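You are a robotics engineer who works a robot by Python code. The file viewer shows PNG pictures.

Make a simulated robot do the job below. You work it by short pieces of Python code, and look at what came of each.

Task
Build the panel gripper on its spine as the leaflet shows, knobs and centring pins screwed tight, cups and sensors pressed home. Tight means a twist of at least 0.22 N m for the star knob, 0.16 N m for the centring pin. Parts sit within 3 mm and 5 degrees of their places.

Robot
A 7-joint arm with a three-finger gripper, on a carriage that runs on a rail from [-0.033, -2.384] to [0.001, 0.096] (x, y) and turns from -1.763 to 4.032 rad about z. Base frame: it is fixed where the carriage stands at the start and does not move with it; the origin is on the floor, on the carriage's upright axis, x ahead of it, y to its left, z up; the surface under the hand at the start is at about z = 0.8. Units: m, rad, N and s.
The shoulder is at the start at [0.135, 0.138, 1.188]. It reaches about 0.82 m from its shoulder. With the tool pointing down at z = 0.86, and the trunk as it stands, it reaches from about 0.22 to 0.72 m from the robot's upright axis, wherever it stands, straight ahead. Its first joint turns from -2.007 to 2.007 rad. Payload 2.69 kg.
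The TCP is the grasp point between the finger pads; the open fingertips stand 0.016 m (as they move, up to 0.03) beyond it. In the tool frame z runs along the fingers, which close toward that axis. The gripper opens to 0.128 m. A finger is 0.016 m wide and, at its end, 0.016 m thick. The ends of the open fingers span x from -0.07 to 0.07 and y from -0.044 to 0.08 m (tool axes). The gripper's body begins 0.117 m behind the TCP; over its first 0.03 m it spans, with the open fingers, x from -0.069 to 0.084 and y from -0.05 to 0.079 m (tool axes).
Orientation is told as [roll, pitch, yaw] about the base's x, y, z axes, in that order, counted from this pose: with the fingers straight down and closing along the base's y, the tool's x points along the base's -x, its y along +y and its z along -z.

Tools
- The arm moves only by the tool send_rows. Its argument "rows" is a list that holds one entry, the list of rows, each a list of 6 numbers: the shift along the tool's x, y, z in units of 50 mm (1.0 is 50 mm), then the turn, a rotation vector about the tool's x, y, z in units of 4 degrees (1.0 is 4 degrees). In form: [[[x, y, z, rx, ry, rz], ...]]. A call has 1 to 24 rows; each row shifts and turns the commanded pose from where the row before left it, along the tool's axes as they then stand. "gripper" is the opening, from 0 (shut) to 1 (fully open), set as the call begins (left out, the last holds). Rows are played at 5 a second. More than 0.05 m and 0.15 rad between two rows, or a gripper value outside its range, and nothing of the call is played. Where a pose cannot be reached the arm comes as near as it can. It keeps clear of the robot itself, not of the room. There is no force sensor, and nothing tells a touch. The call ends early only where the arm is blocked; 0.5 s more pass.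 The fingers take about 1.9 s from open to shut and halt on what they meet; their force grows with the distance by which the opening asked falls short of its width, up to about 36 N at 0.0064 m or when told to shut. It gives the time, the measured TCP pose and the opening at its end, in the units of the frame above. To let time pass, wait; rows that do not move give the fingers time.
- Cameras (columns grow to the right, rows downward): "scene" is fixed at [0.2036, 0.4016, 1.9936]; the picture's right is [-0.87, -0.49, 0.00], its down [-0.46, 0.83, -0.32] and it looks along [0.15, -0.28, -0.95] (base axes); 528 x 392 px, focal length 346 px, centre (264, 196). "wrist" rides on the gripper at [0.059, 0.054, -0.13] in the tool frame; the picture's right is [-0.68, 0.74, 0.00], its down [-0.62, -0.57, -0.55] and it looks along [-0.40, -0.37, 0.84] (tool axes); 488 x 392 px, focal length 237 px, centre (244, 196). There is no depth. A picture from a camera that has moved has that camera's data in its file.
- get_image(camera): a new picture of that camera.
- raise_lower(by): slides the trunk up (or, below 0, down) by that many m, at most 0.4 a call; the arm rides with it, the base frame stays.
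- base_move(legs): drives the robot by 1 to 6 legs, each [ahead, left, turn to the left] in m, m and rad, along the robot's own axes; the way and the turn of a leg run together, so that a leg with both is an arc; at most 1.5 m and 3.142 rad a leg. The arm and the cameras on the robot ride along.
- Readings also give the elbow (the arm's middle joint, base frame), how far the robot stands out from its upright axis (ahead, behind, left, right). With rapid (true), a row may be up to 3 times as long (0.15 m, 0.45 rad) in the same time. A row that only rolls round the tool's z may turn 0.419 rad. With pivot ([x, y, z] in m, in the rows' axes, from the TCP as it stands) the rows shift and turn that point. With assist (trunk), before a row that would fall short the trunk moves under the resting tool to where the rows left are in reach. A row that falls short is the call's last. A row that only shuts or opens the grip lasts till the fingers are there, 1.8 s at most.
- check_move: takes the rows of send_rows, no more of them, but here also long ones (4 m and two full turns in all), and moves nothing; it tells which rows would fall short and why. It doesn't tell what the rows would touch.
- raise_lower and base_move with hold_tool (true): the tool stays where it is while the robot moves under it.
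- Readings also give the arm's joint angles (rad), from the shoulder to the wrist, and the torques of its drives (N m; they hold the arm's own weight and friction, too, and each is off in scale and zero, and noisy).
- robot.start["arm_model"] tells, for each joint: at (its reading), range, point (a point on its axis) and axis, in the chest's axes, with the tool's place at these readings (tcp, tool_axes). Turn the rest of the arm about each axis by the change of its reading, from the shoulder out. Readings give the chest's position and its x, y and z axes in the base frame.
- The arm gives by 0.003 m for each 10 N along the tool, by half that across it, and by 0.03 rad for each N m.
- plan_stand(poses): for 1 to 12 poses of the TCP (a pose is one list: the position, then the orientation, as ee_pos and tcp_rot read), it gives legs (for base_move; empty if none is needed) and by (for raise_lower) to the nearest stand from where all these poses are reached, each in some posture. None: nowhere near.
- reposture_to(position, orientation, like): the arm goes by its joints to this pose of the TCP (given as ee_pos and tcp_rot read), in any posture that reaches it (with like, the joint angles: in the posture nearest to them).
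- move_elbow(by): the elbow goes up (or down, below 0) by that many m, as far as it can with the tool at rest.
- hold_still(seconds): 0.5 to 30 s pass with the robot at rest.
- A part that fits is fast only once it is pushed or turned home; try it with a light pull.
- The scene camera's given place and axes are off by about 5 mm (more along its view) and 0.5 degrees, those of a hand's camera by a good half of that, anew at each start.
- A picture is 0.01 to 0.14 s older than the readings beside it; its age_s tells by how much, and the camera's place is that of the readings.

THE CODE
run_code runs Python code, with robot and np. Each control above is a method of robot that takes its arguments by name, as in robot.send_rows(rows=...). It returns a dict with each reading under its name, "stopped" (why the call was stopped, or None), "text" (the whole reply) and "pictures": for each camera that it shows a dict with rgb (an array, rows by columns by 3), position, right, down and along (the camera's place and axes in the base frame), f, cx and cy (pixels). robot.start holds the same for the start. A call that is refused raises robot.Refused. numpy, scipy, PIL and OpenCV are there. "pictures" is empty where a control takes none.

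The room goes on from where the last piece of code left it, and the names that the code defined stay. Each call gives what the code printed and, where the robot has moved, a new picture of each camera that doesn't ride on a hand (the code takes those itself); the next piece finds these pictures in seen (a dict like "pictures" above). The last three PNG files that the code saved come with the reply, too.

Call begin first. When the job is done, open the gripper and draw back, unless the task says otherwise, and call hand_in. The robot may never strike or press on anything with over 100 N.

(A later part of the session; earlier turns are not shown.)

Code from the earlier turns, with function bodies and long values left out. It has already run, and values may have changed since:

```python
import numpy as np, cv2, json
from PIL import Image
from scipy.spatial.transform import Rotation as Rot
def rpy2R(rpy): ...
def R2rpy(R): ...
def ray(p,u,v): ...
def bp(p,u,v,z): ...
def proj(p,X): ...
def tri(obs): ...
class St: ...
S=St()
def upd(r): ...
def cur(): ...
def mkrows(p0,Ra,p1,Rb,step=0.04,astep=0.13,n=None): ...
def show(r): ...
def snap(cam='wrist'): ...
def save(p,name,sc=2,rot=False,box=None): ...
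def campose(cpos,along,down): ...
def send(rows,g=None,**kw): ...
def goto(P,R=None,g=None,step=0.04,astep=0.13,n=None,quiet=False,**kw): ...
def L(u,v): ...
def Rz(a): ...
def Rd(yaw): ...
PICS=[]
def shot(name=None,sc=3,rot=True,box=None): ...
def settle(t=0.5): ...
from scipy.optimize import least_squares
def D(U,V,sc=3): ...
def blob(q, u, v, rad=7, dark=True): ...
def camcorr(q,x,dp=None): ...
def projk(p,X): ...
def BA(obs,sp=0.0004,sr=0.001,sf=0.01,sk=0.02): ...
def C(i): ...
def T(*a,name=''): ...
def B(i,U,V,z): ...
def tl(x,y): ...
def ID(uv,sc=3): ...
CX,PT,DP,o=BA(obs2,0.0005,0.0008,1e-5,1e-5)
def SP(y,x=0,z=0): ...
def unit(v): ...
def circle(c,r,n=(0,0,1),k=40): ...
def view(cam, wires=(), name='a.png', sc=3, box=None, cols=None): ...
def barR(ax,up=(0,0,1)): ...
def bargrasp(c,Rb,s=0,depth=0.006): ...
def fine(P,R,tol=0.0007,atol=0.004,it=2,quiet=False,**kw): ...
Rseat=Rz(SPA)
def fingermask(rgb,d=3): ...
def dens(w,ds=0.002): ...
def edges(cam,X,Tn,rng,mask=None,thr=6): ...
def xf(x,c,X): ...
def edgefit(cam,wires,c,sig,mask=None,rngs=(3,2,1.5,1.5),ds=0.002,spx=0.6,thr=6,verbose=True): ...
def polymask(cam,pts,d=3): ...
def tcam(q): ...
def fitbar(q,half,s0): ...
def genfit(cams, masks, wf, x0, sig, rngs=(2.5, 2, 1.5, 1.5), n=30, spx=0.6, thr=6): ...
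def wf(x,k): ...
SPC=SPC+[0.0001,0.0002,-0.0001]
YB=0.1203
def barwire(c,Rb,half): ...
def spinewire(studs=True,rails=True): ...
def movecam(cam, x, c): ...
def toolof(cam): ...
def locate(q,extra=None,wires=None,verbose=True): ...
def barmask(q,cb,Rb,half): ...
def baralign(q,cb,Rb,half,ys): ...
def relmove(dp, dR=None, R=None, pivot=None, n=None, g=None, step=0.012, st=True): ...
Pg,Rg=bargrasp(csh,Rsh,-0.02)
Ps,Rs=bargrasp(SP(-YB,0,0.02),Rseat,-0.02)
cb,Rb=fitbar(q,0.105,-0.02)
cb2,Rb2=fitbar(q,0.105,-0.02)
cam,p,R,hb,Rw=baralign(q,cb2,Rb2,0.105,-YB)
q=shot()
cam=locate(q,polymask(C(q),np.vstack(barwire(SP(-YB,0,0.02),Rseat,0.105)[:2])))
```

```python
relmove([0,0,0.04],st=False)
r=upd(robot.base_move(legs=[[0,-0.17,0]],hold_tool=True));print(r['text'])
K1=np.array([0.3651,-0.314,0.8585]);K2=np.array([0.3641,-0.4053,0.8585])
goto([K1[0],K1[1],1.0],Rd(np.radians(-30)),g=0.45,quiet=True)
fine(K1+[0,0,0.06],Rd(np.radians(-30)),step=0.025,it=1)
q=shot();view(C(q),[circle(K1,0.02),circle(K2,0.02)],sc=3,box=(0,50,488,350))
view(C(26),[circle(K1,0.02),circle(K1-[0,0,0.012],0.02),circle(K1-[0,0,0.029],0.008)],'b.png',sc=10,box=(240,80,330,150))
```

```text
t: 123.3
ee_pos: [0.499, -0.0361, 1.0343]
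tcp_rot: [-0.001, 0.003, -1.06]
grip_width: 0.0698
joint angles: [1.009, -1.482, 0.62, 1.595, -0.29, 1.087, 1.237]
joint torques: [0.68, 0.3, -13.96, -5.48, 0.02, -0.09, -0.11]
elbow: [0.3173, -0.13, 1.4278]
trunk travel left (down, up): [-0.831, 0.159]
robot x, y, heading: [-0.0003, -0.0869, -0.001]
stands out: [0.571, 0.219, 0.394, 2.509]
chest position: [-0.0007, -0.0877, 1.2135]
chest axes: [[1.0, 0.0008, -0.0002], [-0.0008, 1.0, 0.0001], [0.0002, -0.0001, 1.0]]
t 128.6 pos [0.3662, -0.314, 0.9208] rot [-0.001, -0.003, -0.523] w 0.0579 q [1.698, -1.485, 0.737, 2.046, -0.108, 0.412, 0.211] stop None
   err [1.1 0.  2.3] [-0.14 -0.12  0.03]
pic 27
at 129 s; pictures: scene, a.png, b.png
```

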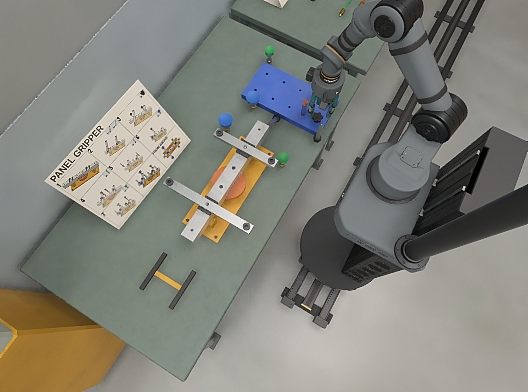

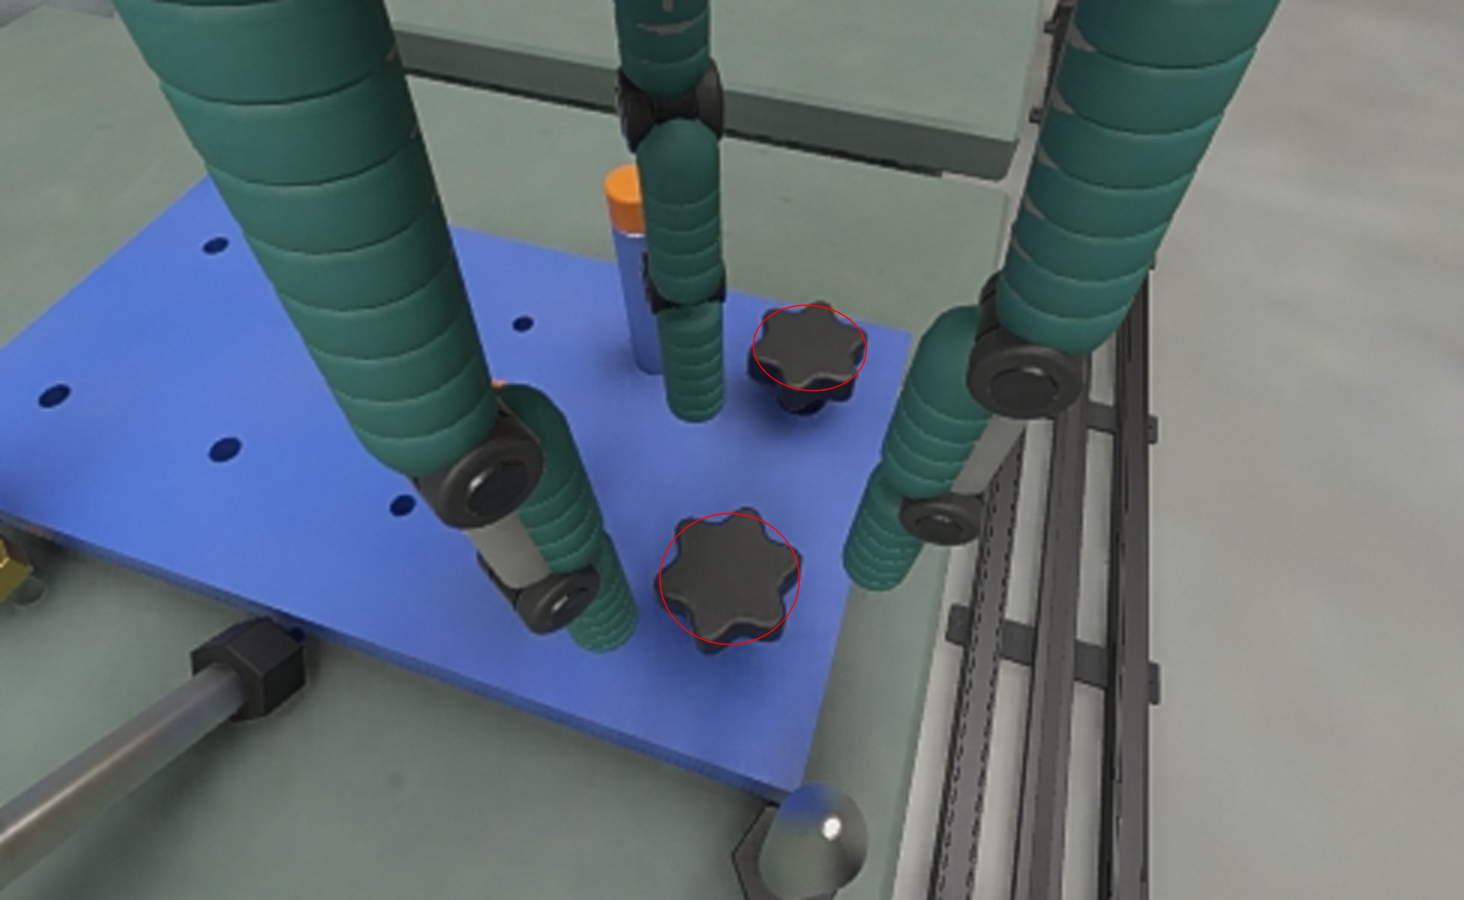

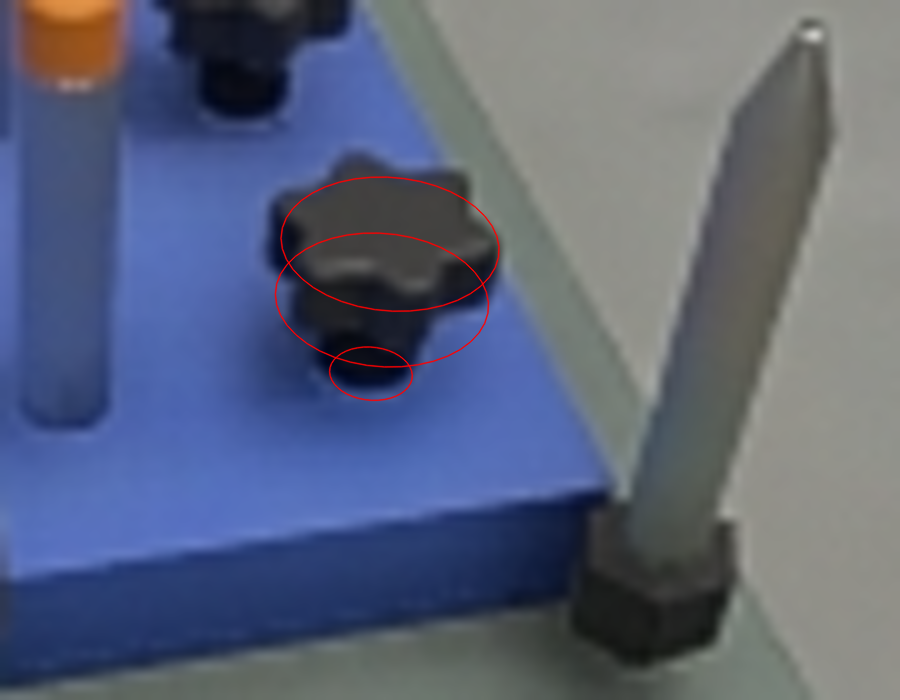

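```python
def star(c,th,a=0.0185,b=0.0025,R=np.eye(3),k=72):
    t=np.linspace(0,2*np.pi,k+1);r=a+b*np.cos(6*(t-th))
    return np.array(c)+np.stack([r*np.cos(t),r*np.sin(t),0*t],1)@R.T
def blockwire(): return [circle(PT[n],0.004 if n[1]!='N' else 0.0035) for n in['hFL','hFR','hML','hMR','hNL','hNR']]
cam27=locate(PICS[27],wires=blockwire())
cams=[C(2),C(4),C(5),cam27]
xk=genfit(cams,[fingermask(c['rgb'],4) for c in cams],lambda x,k:[star(K1+x[:3],x[3],x[4],x[5])],[0,0,0,np.radians(29),0.0185,0.0025],[.002]*3+[.2]+[.002]*2,rngs=(2,1.5,1.2))
cams2=[C(2),C(5),cam27]
xk2=genfit(cams2,[fingermask(c['rgb'],4) for c in cams2],lambda x,k:[star(K2+x[:3],x[3],x[4],x[5])],[0,0,0,np.radians(29),0.0185,0.0025],[.002]*3+[.2]+[.002]*2,rngs=(2,1.5,1.2))
a=view(cam27,[star(K1+xk[:3],*xk[3:]),star(K2+xk2[:3],*xk2[3:])],None,sc=5,box=(200,140,310,280))
b=view(C(2),[star(K1+xk[:3],*xk[3:]),star(K2+xk2[:3],*xk2[3:])],None,sc=5,box=(245,252,400,392))
Image.fromarray(np.hstack([a,b])).save('a.png')
```

```text
edgefit n 181 med 0.66 x [-0.  -0.5 -0.1 -0.3  0.1 -0.1] sd [0.4 0.3 0.4 1.  0.9 0.9]
genfit n 261 med 0.13 
  x [-0.     -0.0001  0.0017  0.5107  0.0191  0.0028] 
  sd [0.06 0.07 0.31 4.52 0.06 0.07]
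genfit n 173 med 0.21 
  x [0.0002 0.0001 0.001  0.5112 0.0186 0.0029] 
  sd [0.11 0.23 0.36 7.08 0.08 0.11]
at 129 s; pictures: a.png
```

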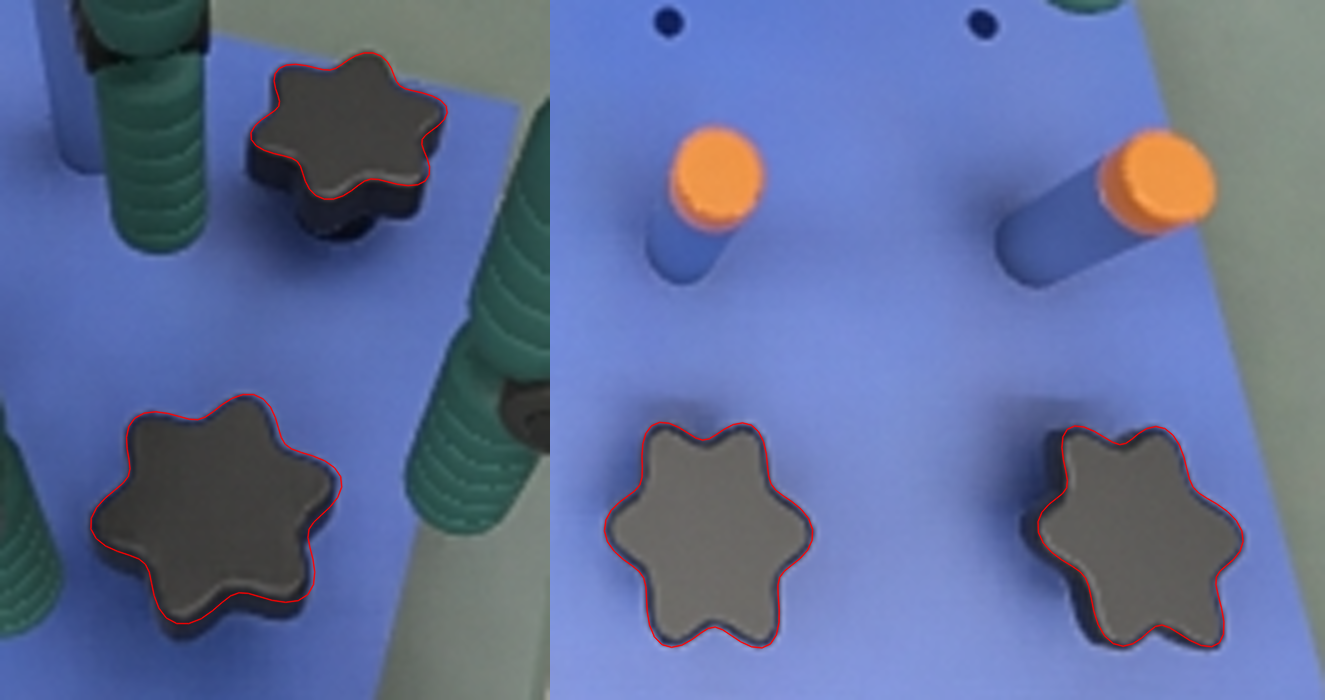

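```python
K1=K1+[0,-0.0001,0.0013];K2=K2+[0.0002,0.0001,0.0013]
Rk=Rd(np.radians(-30.7))
p,R=toolof(cam27)
relmove(K1+[0,0,0.0105]-p,Rk@R.T,step=0.012);show(S.r)
send([[0]*6],g=0.30);send([[0]*6],g=0.0);settle();show(S.r);print(S.r['joint torques'])
qa=shot()
relmove([0,0,0.02],step=0.005);show(S.r);print(S.r['joint torques'])
relmove([0,0,0.04],step=0.015);show(S.r);print(S.r['joint torques'])
q=shot()
a=view(tcam(qa),[],None,sc=5,box=(180,140,320,280));b=view(tcam(q),[],None,sc=5,box=(180,140,320,280))
Image.fromarray(np.hstack([a,b])).save('a.png')
```

```text
t 130.5 pos [0.3652, -0.3134, 0.871] rot [-0.002, -0.003, -0.541] w 0.0579 q [1.702, -1.487, 0.892, 2.011, -0.077, 0.272, 0.265] stop None
t 132.6 pos [0.366, -0.3141, 0.8693] rot [-0.002, -0.003, -0.541] w 0.0384 q [1.702, -1.487, 0.895, 2.011, -0.075, 0.271, 0.265] stop None
[0.34, 0.38, -13.44, -2.75, -0.01, -0.02, 0.01]
pic 28
t 134.4 pos [0.3655, -0.3133, 0.8887] rot [-0.002, -0.003, -0.541] w 0.0384 q [1.695, -1.484, 0.864, 2.025, -0.08, 0.29, 0.262] stop None
[0.18, 0.38, -13.14, -3.08, -0.02, 0.01, -0.06]
t 135.8 pos [0.3653, -0.3135, 0.9299] rot [-0.001, -0.001, -0.539] w 0.0384 q [1.726, -1.515, 0.754, 2.023, -0.112, 0.419, 0.229] stop None
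[0.55, 0.04, -12.82, -3.22, -0.04, -0.13, -0.01]
pic 29
at 136 s; pictures: scene, a.png
```

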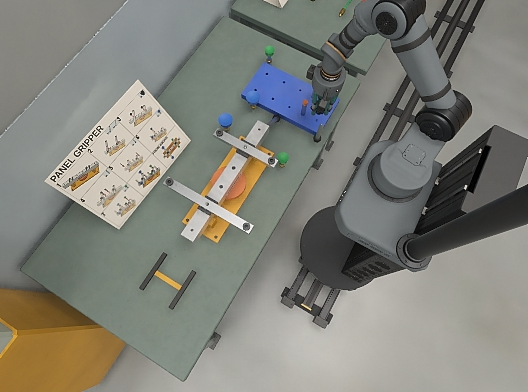

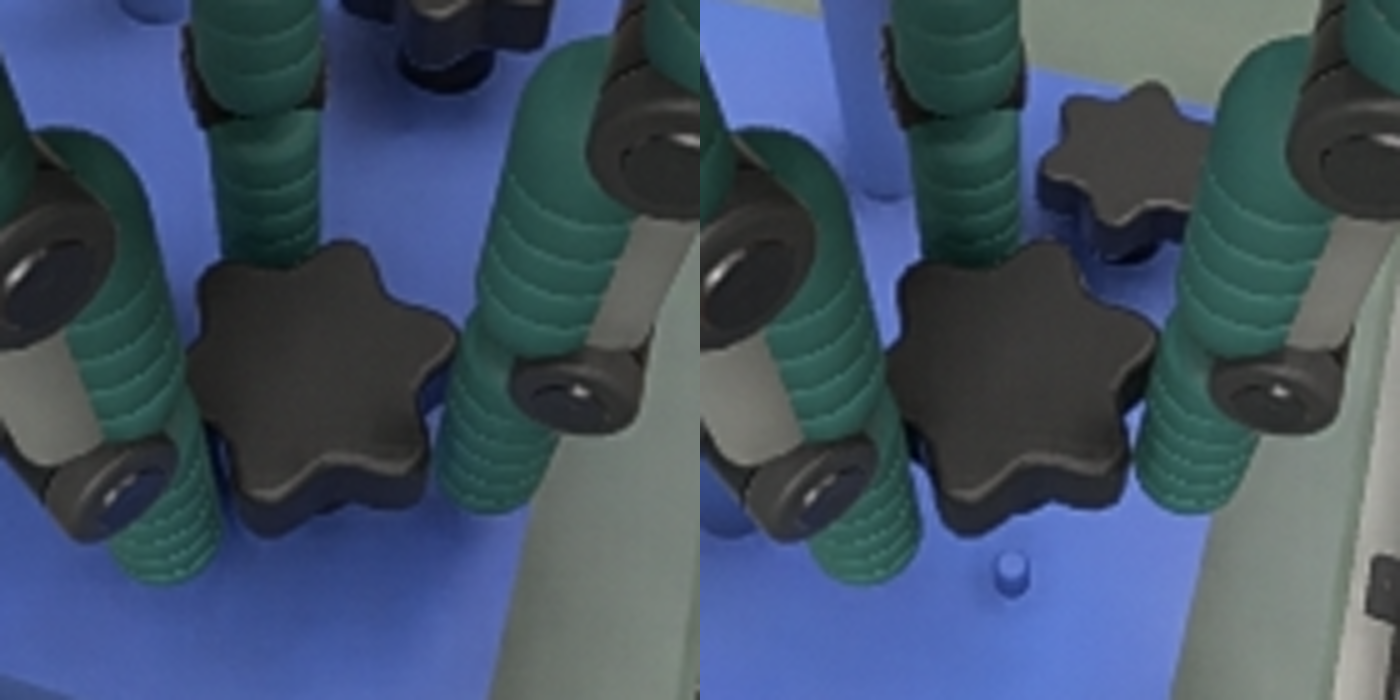

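```python
def fitknob(q,z0=0.0095,th0=0.0):
    cam=tcam(q)
    x=genfit([cam],[fingermask(q['rgb'],3)],lambda x,k:[star(np.array([0,0,z0])+x[:3],x[3],0.0191,0.0028,k=144)],[0,0,0,th0],[.001,.001,.002,.3],rngs=(2.5,1.5,1.2))
    return np.array([0,0,z0])+x[:3],x[3]
kc,kth=fitknob(q);print(kc,np.degrees(kth))
def barsmask(cam):
    return polymask(cam,np.vstack(barwire(SP(-YB,0,0.02),Rseat,0.105)[:2]),3)|polymask(cam,np.vstack(barwire(SP(YB,0,0.02),Rseat,0.15)[:2]),3)
def polymask(cam,pts,d=3):
    pts=np.asarray(pts);from scipy.spatial import ConvexHull
    dep=(pts-cam['position'])@cam['along'];keep=[p_ for p_,z in zip(pts,dep) if z>=0.02]
    for a,za in zip(pts,dep):
        if za<0.02:
            for b,zb in zip(pts,dep):
                if zb>0.02: keep.append(a+(b-a)*(0.02-za)/(zb-za))
    m=np.zeros((392,488),np.uint8)
    if len(keep)<3: return m>0
    h=cv2.convexHull(np.round(np.clip(proj(cam,np.array(keep)),-20000,20000)).astype(np.int32));cv2.fillConvexPoly(m,h,1)
    return cv2.dilate(m,np.ones((2*d+1,2*d+1),np.uint8))>0
def cylpts(c,r,h): return np.vstack([circle(c,r,k=12),circle(np.array(c)+[0,0,h],r,k=12)])
OCC=[]   # convex things on the spine that hide its edges
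def spinelocate(q,held=None,verbose=True):
    cam=C(q);m=barsmask(cam)
    for o_ in OCC: m|=polymask(cam,o_,2)
    if held is not None: m|=polymask(tcam(q),held,3)
    return locate(q,m,verbose=verbose)
def tipalign(q,tip,target,held=None,axis=(0,0,1)):
    cam=spinelocate(q,held);p,R=toolof(cam);t=p+R@np.array(tip);ax=R@np.array(axis,float)
    print('tip rel. target mm',np.round((t-target)*1000,1),'tilt deg',np.round(np.degrees(ax[:2]),2),'q7',S.r['joint angles'][6],'tq',S.r['joint torques'])
    return cam,t,ax
def upright(ax):
    v=np.cross(unit(ax),[0,0,-1.]);return Rot.from_rotvec(v).as_matrix()
KH=cylpts([0,0,0.009],0.023,0.03)
relmove([0,0,0.075],step=0.025,st=False)
tg=SP(-YB,0,0.033)
goto([tg[0],tg[1],1.0],Rd(1.3),quiet=True)
fine([tg[0],tg[1],0.99],Rd(3.0),it=1)
q=shot();ktip=np.array([0,0,kc[2]+0.030])
cam,t,ax=tipalign(q,ktip,tg,KH)
view(cam,spinewire()+[t],sc=3)
```

```text
genfit n 81 med 0.31 
  x [-0.0017 -0.0011  0.003   0.0187] 
  sd [0.24 0.24 0.6  7.61]
[-0.0017 -0.0011  0.0125] 1.0706340652492363
t 145.1 pos [0.5194, -0.041, 0.9904] rot [0.008, 0.001, 3.006] w 0.0384 q [0.895, -1.333, 0.717, 1.667, -0.243, 0.887, -2.794] stop None
   err [ 0.2 -0.3  0.4] [-0.46  0.01  0.34]
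pic 30
edgefit n 266 med 0.22 x [0.  0.6 1.  0.2 0.1 0.3] sd [0.1 0.2 0.3 0.8 1.  0.5]
tip rel. target mm [-1.   0.2 11.8] tilt deg [-0.11 -0.34] q7 -2.794 tq [0.16, 0.2, -14.35, -5.16, -0.11, 0.0, -0.02]
at 145 s; pictures: scene, a.png
```

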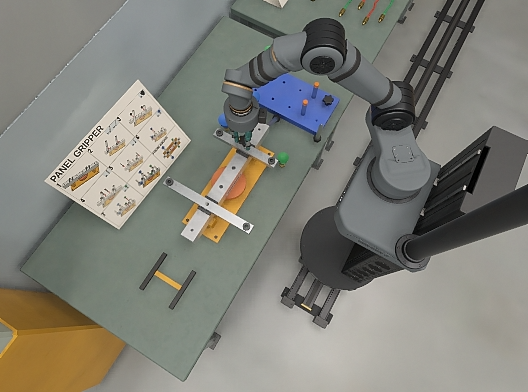

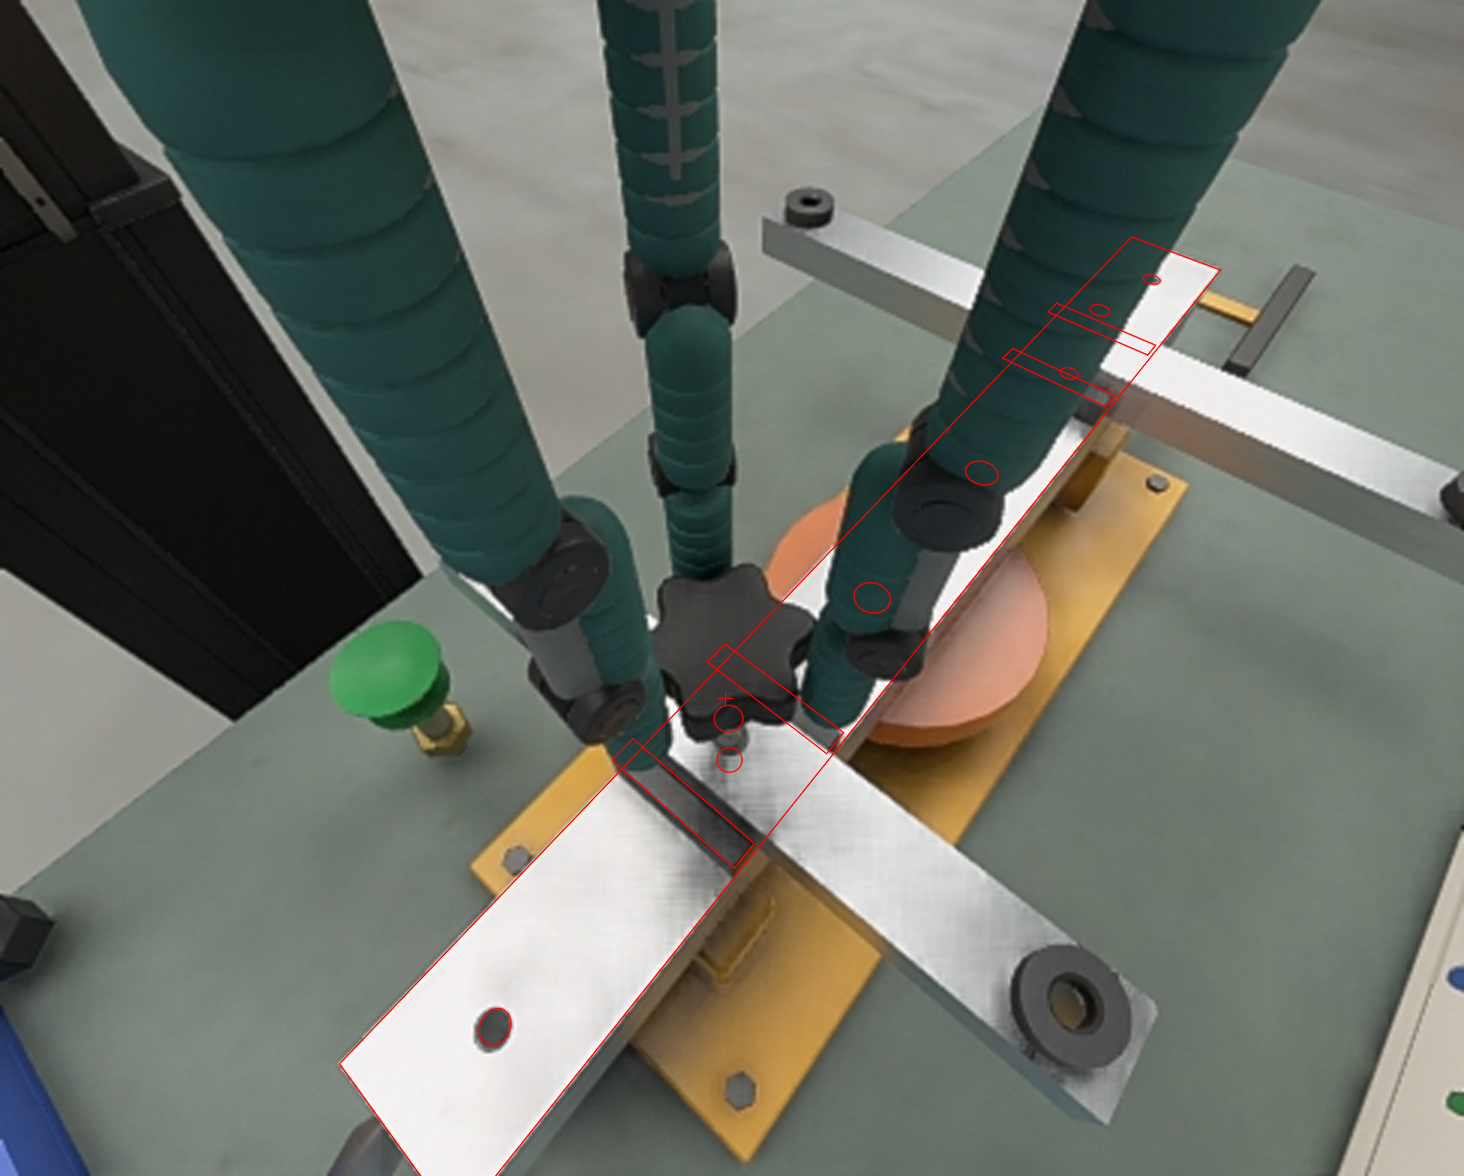

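```python
SPBODY=np.array([SP(y,x,z) for y in(-.246,.246) for x in(-.024,.024) for z in(0,-.05)])
DISC=cylpts(SP(0,0,-0.075),0.062,0.03)
POSTS=[np.array([SP(s_*y,x,z) for y in(.13,.17) for x in(-.036,.036) for z in(-.03,-.092)]) for s_ in(-1,1)]
def platemask(cam): 
    m=polymask(cam,SPBODY,2)|polymask(cam,DISC,2)
    for P_ in POSTS: m|=polymask(cam,P_,2)
    return m
ids=[0,4,5,6,7,8];cams=[C(i) for i in ids]
def wf(x,k): return [np.array([SP(y+x[1],xx+x[0],x[2]) for y,xx in[(-x[4],-x[3]),(x[4],-x[3]),(x[4],x[3]),(-x[4],x[3]),(-x[4],-x[3])]])]
xp=genfit(cams,[fingermask(c['rgb'],4)|platemask(c) for c in cams],wf,[0,0,-0.09,0.074,0.199],[.002,.002,.004,.004,.004],n=80,rngs=(4,3,2,1.5))
PLATE=wf(xp,0)
a=view(cams[3],PLATE+spinewire(),None,sc=2,box=(0,150,400,392));b=view(cam,PLATE+spinewire(),None,sc=2,box=(60,150,460,392))
c=view(cam,spinewire(),None,sc=10,box=(105,320,265,368))
Image.fromarray(np.vstack([np.hstack([a,b]),c])).save('a.png')
```

```text
genfit n 745 med 0.12 
  x [-0.0001  0.     -0.0905  0.0746  0.2002] 
  sd [0.05 0.1  0.13 0.05 0.1 ]
at 145 s; pictures: a.png
```

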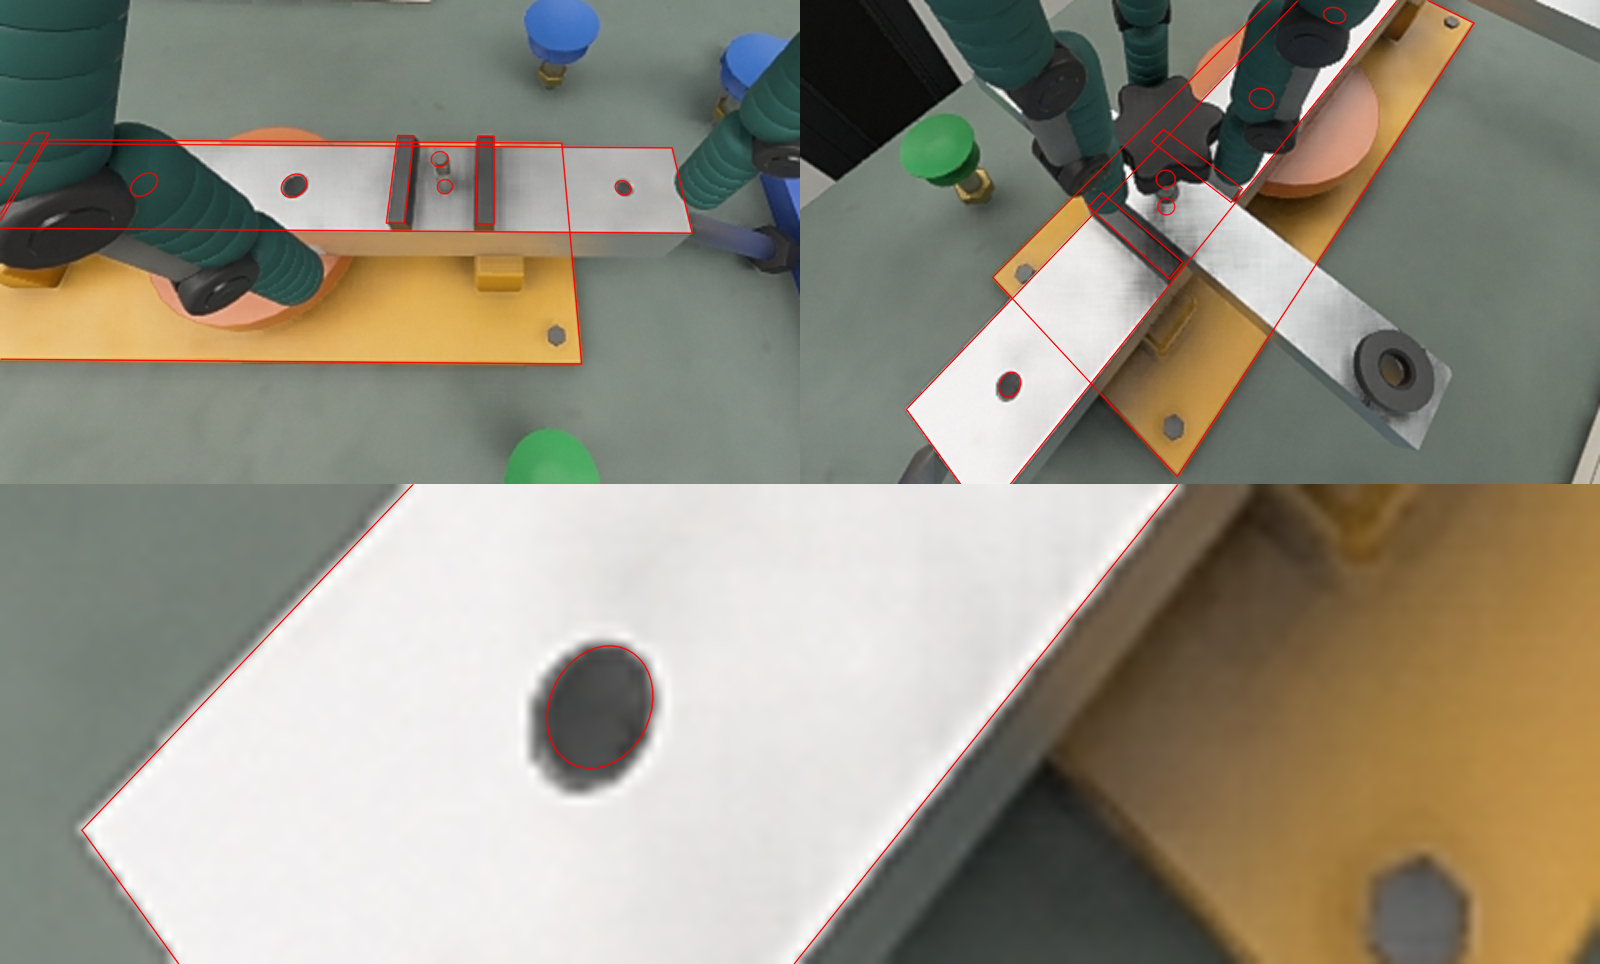

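```python
def edgefit2(cam,sets,c,sig,rngs=(2.5,1.5,1.2),ds=0.002,spx=1.0,thr=6,verbose=True):
    XS=[]
    for wires,m in sets:
        XT=[dens(w,ds) for w in wires];XS.append((np.vstack([a for a,b in XT]),np.vstack([b for a,b in XT]),m))
    x=np.zeros(6);sig=np.array(sig,float)
    for rg in rngs:
        Xs=[];Es=[];Ns=[]
        for X,Tn,m in XS:
            E,N,ok=edges(cam,xf(x,c,X),Tn,rg,m,thr);Xs.append(X[ok]);Es.append(E[ok]);Ns.append(N[ok])
        X=np.vstack(Xs);E=np.vstack(Es);N=np.vstack(Ns)
        rf=lambda z:((proj(cam,xf(z,c,X))-E)*N).sum(1)
        for it in range(3):
            w=1/np.sqrt(1+(rf(x)/(0.25*rg))**2)
            o=least_squares(lambda z:np.r_[w*rf(z)/spx,z/sig],x,x_scale=sig);x=o.x
    sd=np.sqrt(np.diag(np.linalg.inv(o.jac.T@o.jac)))
    if verbose: print('  fix n',[len(a) for a in Xs],'med',np.median(np.abs(rf(x))).round(2),'x',np.round(x*1000,1),'sd',np.round(sd[:3]*1000,1))
    return x
def spinelocate(q,held=None,verbose=True):
    cam=C(q);m=barsmask(cam)|fingermask(q['rgb'],4)
    for o_ in OCC: m|=polymask(cam,o_,2)
    if held is not None: m|=polymask(tcam(q),held,3)
    sw=[w for w in spinewire(False) if len(w)<8];c=q['tcp'][0]
    x=edgefit2(cam,[(sw,m),(PLATE,m|platemask(cam))],c,[0.0008]*3+[0.001]*3,verbose=verbose)
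    return movecam(cam,x,c)
ktip=np.array([0,0,0.039])
cam,t,ax=tipalign(q,ktip,tg,KH)
relmove(tg+[0,0,0.004]-t,upright(ax),pivot=t,step=0.006)
q=shot();cam,t,ax=tipalign(q,ktip,tg,KH)
if np.linalg.norm((t-tg)[:2])>0.0005:
    relmove(tg+[0,0,0.003]-t);q=shot();cam,t,ax=tipalign(q,ktip,tg,KH)
d=tg-t
relmove([d[0],d[1],d[2]-0.002],step=0.003);q=shot();cam,t,ax=tipalign(q,ktip,tg,KH)
relmove([0,0,-0.003],step=0.003);q=shot();cam,t,ax=tipalign(q,ktip,tg,KH)
print(fitknob(q))
```

```text
fix n [249, 260] med 0.2 x [0.  0.6 0.7 0.1 0.8 1.2] sd [0.1 0.2 0.3]
tip rel. target mm [-0.9  0.2 15.6] tilt deg [-0.07 -0.34] q7 -2.794 tq [0.16, 0.2, -14.35, -5.16, -0.11, 0.0, -0.02]
pic 31
  fix n [236, 271] med 0.27 x [-0.2 -0.3  0.1 -0.7  1.   1.2] sd [0.1 0.2 0.3]
tip rel. target mm [0.2 0.2 3.8] tilt deg [0.14 0.26] q7 -2.803 tq [-0.16, 0.23, -14.39, -5.14, -0.09, -0.02, 0.0]
pic 32
  fix n [238, 279] med 0.2 x [-0.8  1.1  1.5  0.2  1.1  1.1] sd [0.1 0.2 0.3]
tip rel. target mm [ 0.2  0.4 -1.8] tilt deg [0.17 0.23] q7 -2.798 tq [0.3, 0.35, -14.72, -4.81, -0.04, -0.03, -0.02]
pic 33
  fix n [238, 278] med 0.24 x [ 0.4  0.1 -0.3 -0.3  0.6  1.2] sd [0.1 0.2 0.2]
tip rel. target mm [-0.7 -0.2 -4.8] tilt deg [0.22 0.25] q7 -2.794 tq [0.34, 0.11, -14.57, -5.24, -0.05, -0.03, -0.02]
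genfit n 68 med 0.26 
  x [-0.0019 -0.001   0.0032  0.0321] 
  sd [0.29 0.28 0.65 7.76]
(array([-0.0019, -0.001 ,  0.0127]), np.float64(0.03208360786795339))
at 149 s; pictures: scene
```

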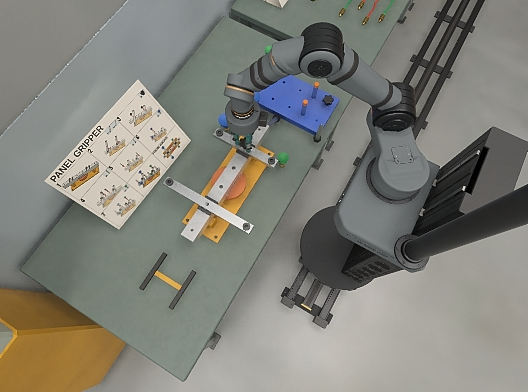

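```python
tq0=S.r['joint torques'][2]
for i in range(5):
    relmove([0,0,-0.0015],step=0.003);q=shot();cam,t,ax=tipalign(q,ktip,tg,KH)
    if S.r['joint torques'][2]-tq0>1.5: break
view(cam,spinewire()+[t],sc=5,box=(170,170,320,300))
```

```text
pic 34
  fix n [241, 278] med 0.24 x [-0.4  0.6  0.7  0.2  1.   1.4] sd [0.1 0.2 0.2]
tip rel. target mm [-0.   0.5 -6.2] tilt deg [0.14 0.26] q7 -2.793 tq [0.37, 0.09, -14.41, -5.0, -0.07, -0.04, 0.0]
pic 35
  fix n [242, 282] med 0.18 x [-0.4  0.6  0.9  0.   0.6  0.1] sd [0.1 0.2 0.3]
tip rel. target mm [-0.3  0.2 -7.1] tilt deg [0.19 0.17] q7 -2.793 tq [0.12, -0.04, -14.43, -5.07, 0.1, -0.01, -0.02]
pic 36
  fix n [245, 280] med 0.18 x [-0.5  0.5  0.8  0.   0.6  0. ] sd [0.1 0.2 0.3]
tip rel. target mm [-0.3  0.2 -7.1] tilt deg [0.2  0.18] q7 -2.793 tq [0.02, 0.27, -12.78, -4.29, 0.06, -0.09, -0.01]
at 152 s; pictures: scene, a.png
```

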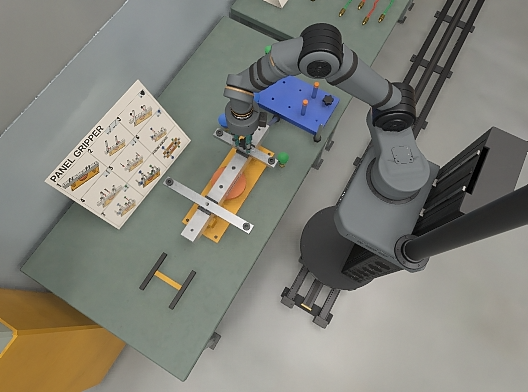

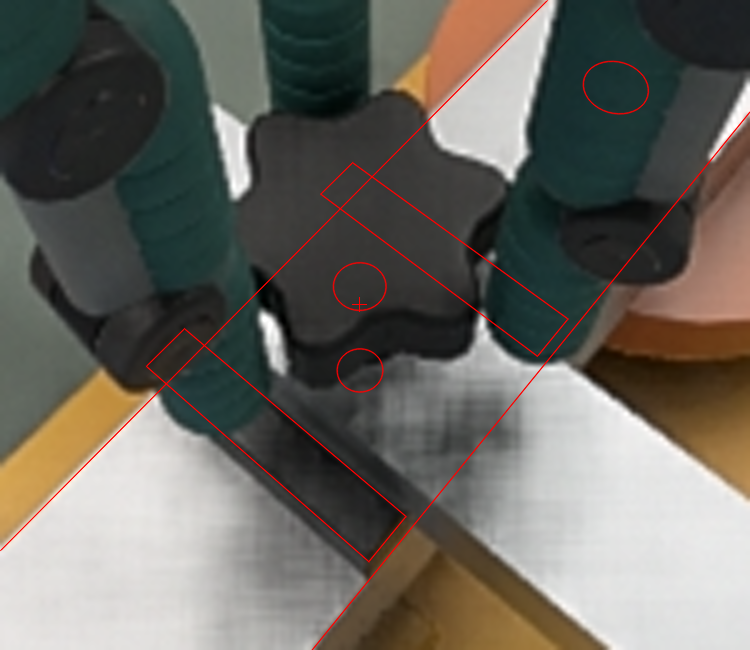

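```python
def turn(a,dz=0.0,rate=0.2,g=None,st=False):
    n=max(1,int(np.ceil(abs(a)/rate-1e-9)))
    r=send([[0,0,dz/n/0.05,0,0,a/n/np.radians(4)]]*n,g)
    if st: settle()
    return r
def rep(tag=''):
    r=S.r;print(tag,'pos',r['ee_pos'],'yaw',r['tcp_rot'][2],'w',r['grip_width'],'q7',r['joint angles'][6],'tq',r['joint torques'],r.get('stopped') or '')
for i in range(4):
    turn(0.4,0.0002);rep()
    if abs(S.r['joint torques'][6])>0.15: break
settle();q=shot();cam,t,ax=tipalign(q,ktip,tg,KH);print(fitknob(q))
```

```text
pos [0.5199, -0.0416, 0.9676] yaw 2.602 w 0.0384 q7 -2.382 tq [-0.22, -0.98, -11.76, -2.96, 0.29, 0.33, 0.0] 
 pos [0.5199, -0.0415, 0.9675] yaw 2.208 w 0.0384 q7 -1.99 tq [-0.01, 0.21, -11.82, -3.97, 0.02, -0.16, 0.04] 
 pos [0.5198, -0.0415, 0.9675] yaw 1.807 w 0.0384 q7 -1.585 tq [-0.56, 0.1, -11.58, -3.29, 0.19, 0.53, 0.06] 
 pos [0.5198, -0.0415, 0.9674] yaw 1.405 w 0.0384 q7 -1.182 tq [0.59, -0.25, -12.02, -2.91, -0.02, 0.17, 0.06] 
pic 37
  fix n [321, 246] med 0.13 x [-0.1 -0.7  2.1  0.1  0.2 -0.8] sd [0.1 0.2 0.2]
tip rel. target mm [ 0.4 -0.1 -7.6] tilt deg [ 0.2  -0.06] q7 -1.182 tq [0.55, -0.52, -11.96, -2.98, 0.19, 0.09, 0.05]
genfit n 73 med 0.25 
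  x [-0.0021 -0.001   0.0036  0.0252] 
  sd [0.24 0.24 0.58 7.17]
(array([-0.0021, -0.001 ,  0.0131]), np.float64(0.025243145797483407))
at 155 s; pictures: scene
```

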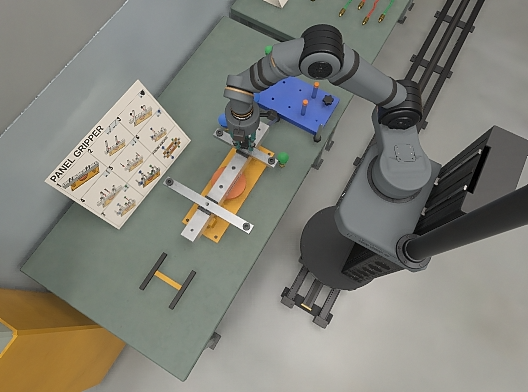

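```python
while S.r['joint angles'][6]<2.5:
    turn(0.4,0.0001);rep()
    if abs(S.r['joint torques'][6])>0.16 or S.r.get('stopped'): break
settle();q=shot();cam,t,ax=tipalign(q,ktip,tg,KH);print(fitknob(q))
```

```text
pos [0.5199, -0.0415, 0.9673] yaw 1.003 w 0.0384 q7 -0.782 tq [-0.73, -0.89, -12.0, -3.59, 0.5, 0.02, -0.05] 
 pos [0.5199, -0.0415, 0.9672] yaw 0.602 w 0.0384 q7 -0.387 tq [-0.77, -1.36, -12.61, -3.82, 0.56, -0.14, 0.04] 
 pos [0.5194, -0.0415, 0.9666] yaw 0.2 w 0.0384 q7 0.012 tq [-0.22, -1.08, -12.69, -3.9, 0.59, -0.2, -0.1] 
 pos [0.5195, -0.0415, 0.9666] yaw -0.189 w 0.0384 q7 0.401 tq [0.08, 0.06, -12.47, -4.08, 0.04, -0.14, 0.06] 
 pos [0.5194, -0.0414, 0.9665] yaw -0.597 w 0.0384 q7 0.805 tq [-0.75, -1.24, -12.75, -3.8, 0.61, -0.25, 0.01] 
 pos [0.5194, -0.0415, 0.9664] yaw -0.993 w 0.0384 q7 1.197 tq [-0.32, -0.19, -12.41, -4.26, 0.31, 0.1, 0.02] 
 pos [0.5194, -0.0415, 0.9663] yaw -1.399 w 0.0384 q7 1.599 tq [-0.22, -0.05, -12.18, -3.93, 0.16, -0.25, 0.02] 
 pos [0.5195, -0.0415, 0.9662] yaw -1.798 w 0.0384 q7 1.988 tq [-0.63, -0.9, -12.01, -3.95, 0.47, -0.24, 0.09] 
 pos [0.5195, -0.0415, 0.9661] yaw -2.195 w 0.0384 q7 2.382 tq [-0.7, -1.26, -11.76, -3.5, 0.52, -0.2, -0.01] 
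 pos [0.5197, -0.0412, 0.9663] yaw -2.596 w 0.0384 q7 2.782 tq [-0.26, -0.27, -12.15, -3.84, 0.02, -0.22, 0.01] 
pic 38
  fix n [273, 172] med 0.18 x [0.6 0.4 1.  0.2 0.1 0.4] sd [0.1 0.2 0.3]
tip rel. target mm [-0.5 -0.2 -9.1] tilt deg [ 0.29 -0.06] q7 2.784 tq [0.26, -0.38, -12.05, -3.65, 0.25, -0.54, 0.04]
genfit n 75 med 0.16 
  x [-0.0005 -0.0005  0.0021 -0.0052] 
  sd [0.22 0.2  0.51 6.36]
(array([-0.0005, -0.0005,  0.0116]), np.float64(-0.005161665755423433))
at 164 s; pictures: scene
```

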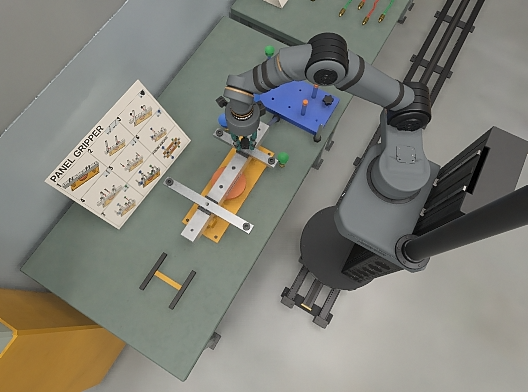

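```python
def stroke(back,gopen,lim=0.16,da=0.4,pitch=0.002,quiet=False,qmax=2.9):
    send([[0]*6],g=gopen)
    turn(-back,rate=0.4,st=True)
    send([[0]*6],g=0.0);settle();rep('gripped')
    return screw(lim,da,pitch,quiet,qmax)
def screw(lim=0.16,da=0.4,pitch=0.002,quiet=False,qmax=2.9):
    L=[]
    while S.r['joint angles'][6]+da<qmax:
        turn(da,pitch*da/(2*np.pi));L.append(S.r['joint torques'][6])
        if not quiet: rep()
        if abs(S.r['joint torques'][6])>lim or S.r.get('stopped'):
            print('torques',L);rep('limit');return True
    print('torques',L);rep('end');return False
hit=stroke(np.radians(300),0.45,quiet=True)
settle();q=shot();cam,t,ax=tipalign(q,ktip,tg,KH);print(fitknob(q,0.007))
view(cam,[],sc=5,box=(170,150,320,280))
```

```text
gripped pos [0.5192, -0.041, 0.9623] yaw 2.636 w 0.0384 q7 -2.416 tq [-0.96, -0.54, -14.45, -5.37, 0.41, -0.34, -0.03] 
torques [0.03, 0.03, 0.06, 0.04, 0.03, 0.02, -0.01, 0.03, 0.01, 0.02, 0.06, 0.02, 0.04]
end pos [0.5193, -0.0403, 0.9605] yaw -2.561 w 0.0384 q7 2.759 tq [-1.16, -1.24, -15.16, -5.52, 0.61, -0.59, 0.04] 
pic 39
  fix n [295, 164] med 0.18 x [-0.4  0.9  0.9  0.6  0.4  1.3] sd [0.1 0.2 0.3]
tip rel. target mm [ -0.8  -0.2 -14.5] tilt deg [ 0.02 -0.17] q7 2.761 tq [-1.37, -0.93, -15.15, -5.77, 0.57, -0.47, -0.02]
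genfit n 65 med 0.13 
  x [-0.0005 -0.0004  0.0006 -0.0038] 
  sd [0.22 0.2  0.49 6.9 ]
(array([-0.0005, -0.0004,  0.0076]), np.float64(-0.0037918994188161754))
at 180 s; pictures: scene, a.png
```

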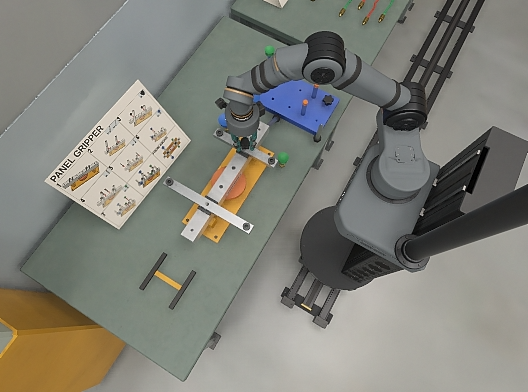

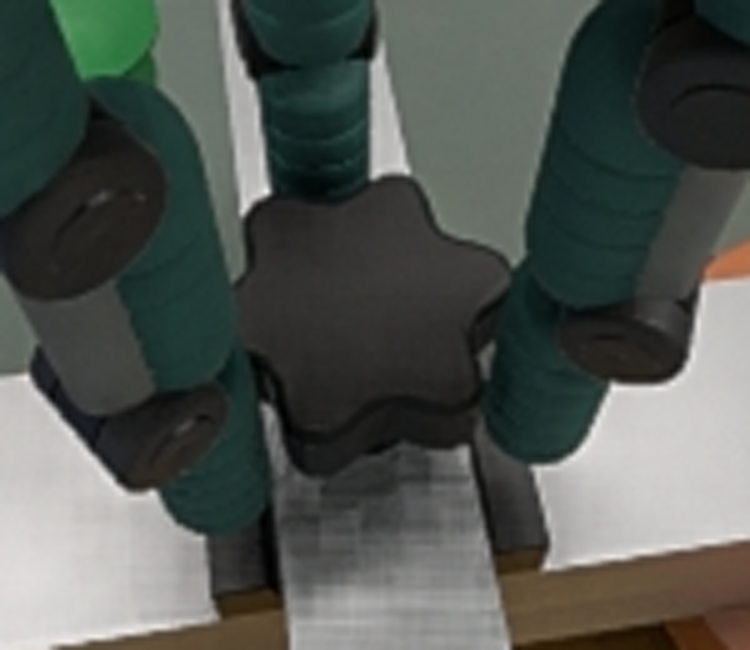

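```python
send([[0]*6],g=0.45);relmove([0,0,0.003])
hit=stroke(np.radians(300),0.45,da=0.2,quiet=True)
settle();q=shot();cam,t,ax=tipalign(q,ktip,tg,KH);kc,_=fitknob(q,0.009);print(kc,'knob top z',(toolof(cam)[0][2]-kc[2]))
```

```text
gripped pos [0.5185, -0.0409, 0.9632] yaw 2.67 w 0.0391 q7 -2.45 tq [0.14, 0.48, -14.26, -4.79, -0.05, 0.01, 0.0] 
torques [0.04, -0.05, 0.04, 0.05, -0.01, 0.06, 0.06, 0.0, 0.04, -0.01, -0.03, 0.03, 0.03, 0.0, 0.01, -0.02, 0.04, 0.03, 0.04, 0.03, 0.06, 0.05, 0.07, 0.06, 0.09, 0.02]
end pos [0.5199, -0.0409, 0.9598] yaw -2.528 w 0.0382 q7 2.721 tq [-1.36, -0.99, -14.57, -5.02, 0.64, 0.19, 0.02] 
pic 40
  fix n [296, 158] med 0.16 x [ 0.7 -0.3  1.2  0.4  0.2  1.3] sd [0.1 0.2 0.3]
tip rel. target mm [ -0.9  -0.3 -14.7] tilt deg [ 0.1  -0.04] q7 2.721 tq [-1.24, -1.04, -14.67, -4.93, 0.6, 0.19, -0.01]
genfit n 71 med 0.13 
  x [-0.0004 -0.0004 -0.0003 -0.0173] 
  sd [0.21 0.19 0.47 6.1 ]
[-0.0004 -0.0004  0.0087] knob top z 0.9510395880226871
at 203 s; pictures: scene
```

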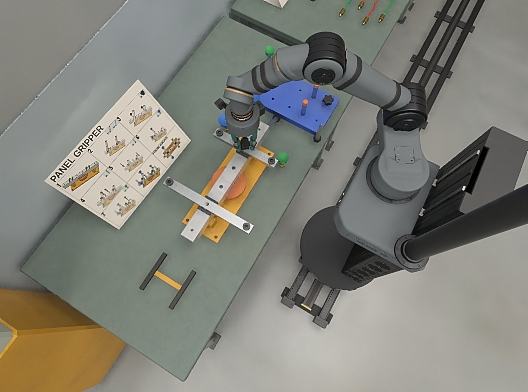

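```python
send([[0]*6],g=0.45);relmove([0,0,0.001])
hit=stroke(np.radians(300),0.45,da=0.1,quiet=True)
settle();rep()
```

```text
gripped pos [0.5176, -0.0417, 0.9617] yaw 2.714 w 0.0387 q7 -2.484 tq [-0.9, -0.72, -15.26, -5.53, 0.36, -0.47, 0.0] 
torques [0.02, 0.05, 0.05, 0.01, 0.04, 0.02, 0.01, 0.04, 0.03, 0.03, 0.04, 0.03, 0.02, 0.03, 0.02, 0.06, 0.02, 0.04, 0.02, 0.05, 0.04, 0.01, 0.05, 0.03, 0.03, 0.02, 0.05, 0.07, 0.02, 0.05, 0.03, 0.02, 0.01, 0.05, 0.03, -0.05, 0.04, 0.06, 0.03, 0.07, 0.03, 0.04, 0.05, 0.04, 0.02, 0.03, 0.03, 0.06, 0.04, 0.04, 0.02, -0.04, 0.05, 0.02]
end pos [0.5201, -0.0422, 0.959] yaw -2.688 w 0.0383 q7 2.887 tq [-0.19, -1.31, -16.39, -5.59, 0.46, 0.0, 0.02] 
 pos [0.5201, -0.0422, 0.959] yaw -2.689 w 0.0383 q7 2.887 tq [-0.88, -0.78, -16.48, -5.67, 0.48, 0.18, 0.02]
at 239 s; pictures: scene
```

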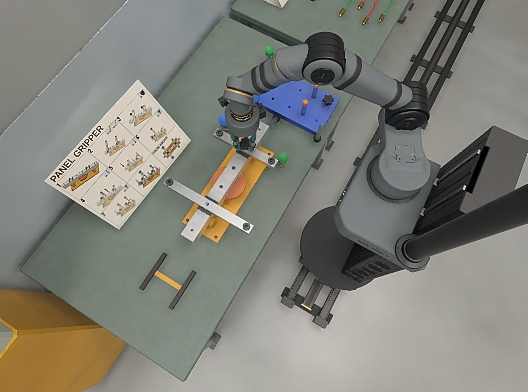

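```python
q=shot();cam,t,ax=tipalign(q,ktip,tg,KH);kc,kth=fitknob(q,0.009);print(kc,'knob top z',(toolof(cam)[0][2]-kc[2]))
send([[0]*6],g=0.5);Pk,Rk=cur()
relmove([0,0,0.06],step=0.02,st=False)
turn(-3.4,rate=0.4,g=1.0,st=True);show(S.r)
P,R=campose([0.33,-0.04,1.04],[0.19,0,-0.115],[0,0,1]);print(P,R2rpy(R))
print(robot.check_move(rows=[mkrows(*cur(),P,R)])['text'])
```

```text
pic 41
  fix n [296, 175] med 0.2 x [-0.5  0.9  1.   0.4  0.7  1.3] sd [0.1 0.2 0.3]
tip rel. target mm [ -0.7  -0.3 -15.3] tilt deg [-0.08 -0.06] q7 2.887 tq [-0.88, -0.78, -16.48, -5.67, 0.48, 0.18, 0.02]
genfit n 69 med 0.17 
  x [-0.0005 -0.0005 -0.0004 -0.0128] 
  sd [0.23 0.21 0.5  6.68]
[-0.0005 -0.0005  0.0086] knob top z 0.9504391391753142
t 244.3 pos [0.5193, -0.0418, 1.0215] rot [0.002, -0.004, 0.709] w 0.1277 q [0.969, -1.405, 0.672, 1.574, -0.276, 1.042, -0.553] stop None
[ 0.4606 -0.0399  0.9564] [-0.3119 -0.3224  0.7938]
every row is in reach
at 244 s; pictures: scene
```

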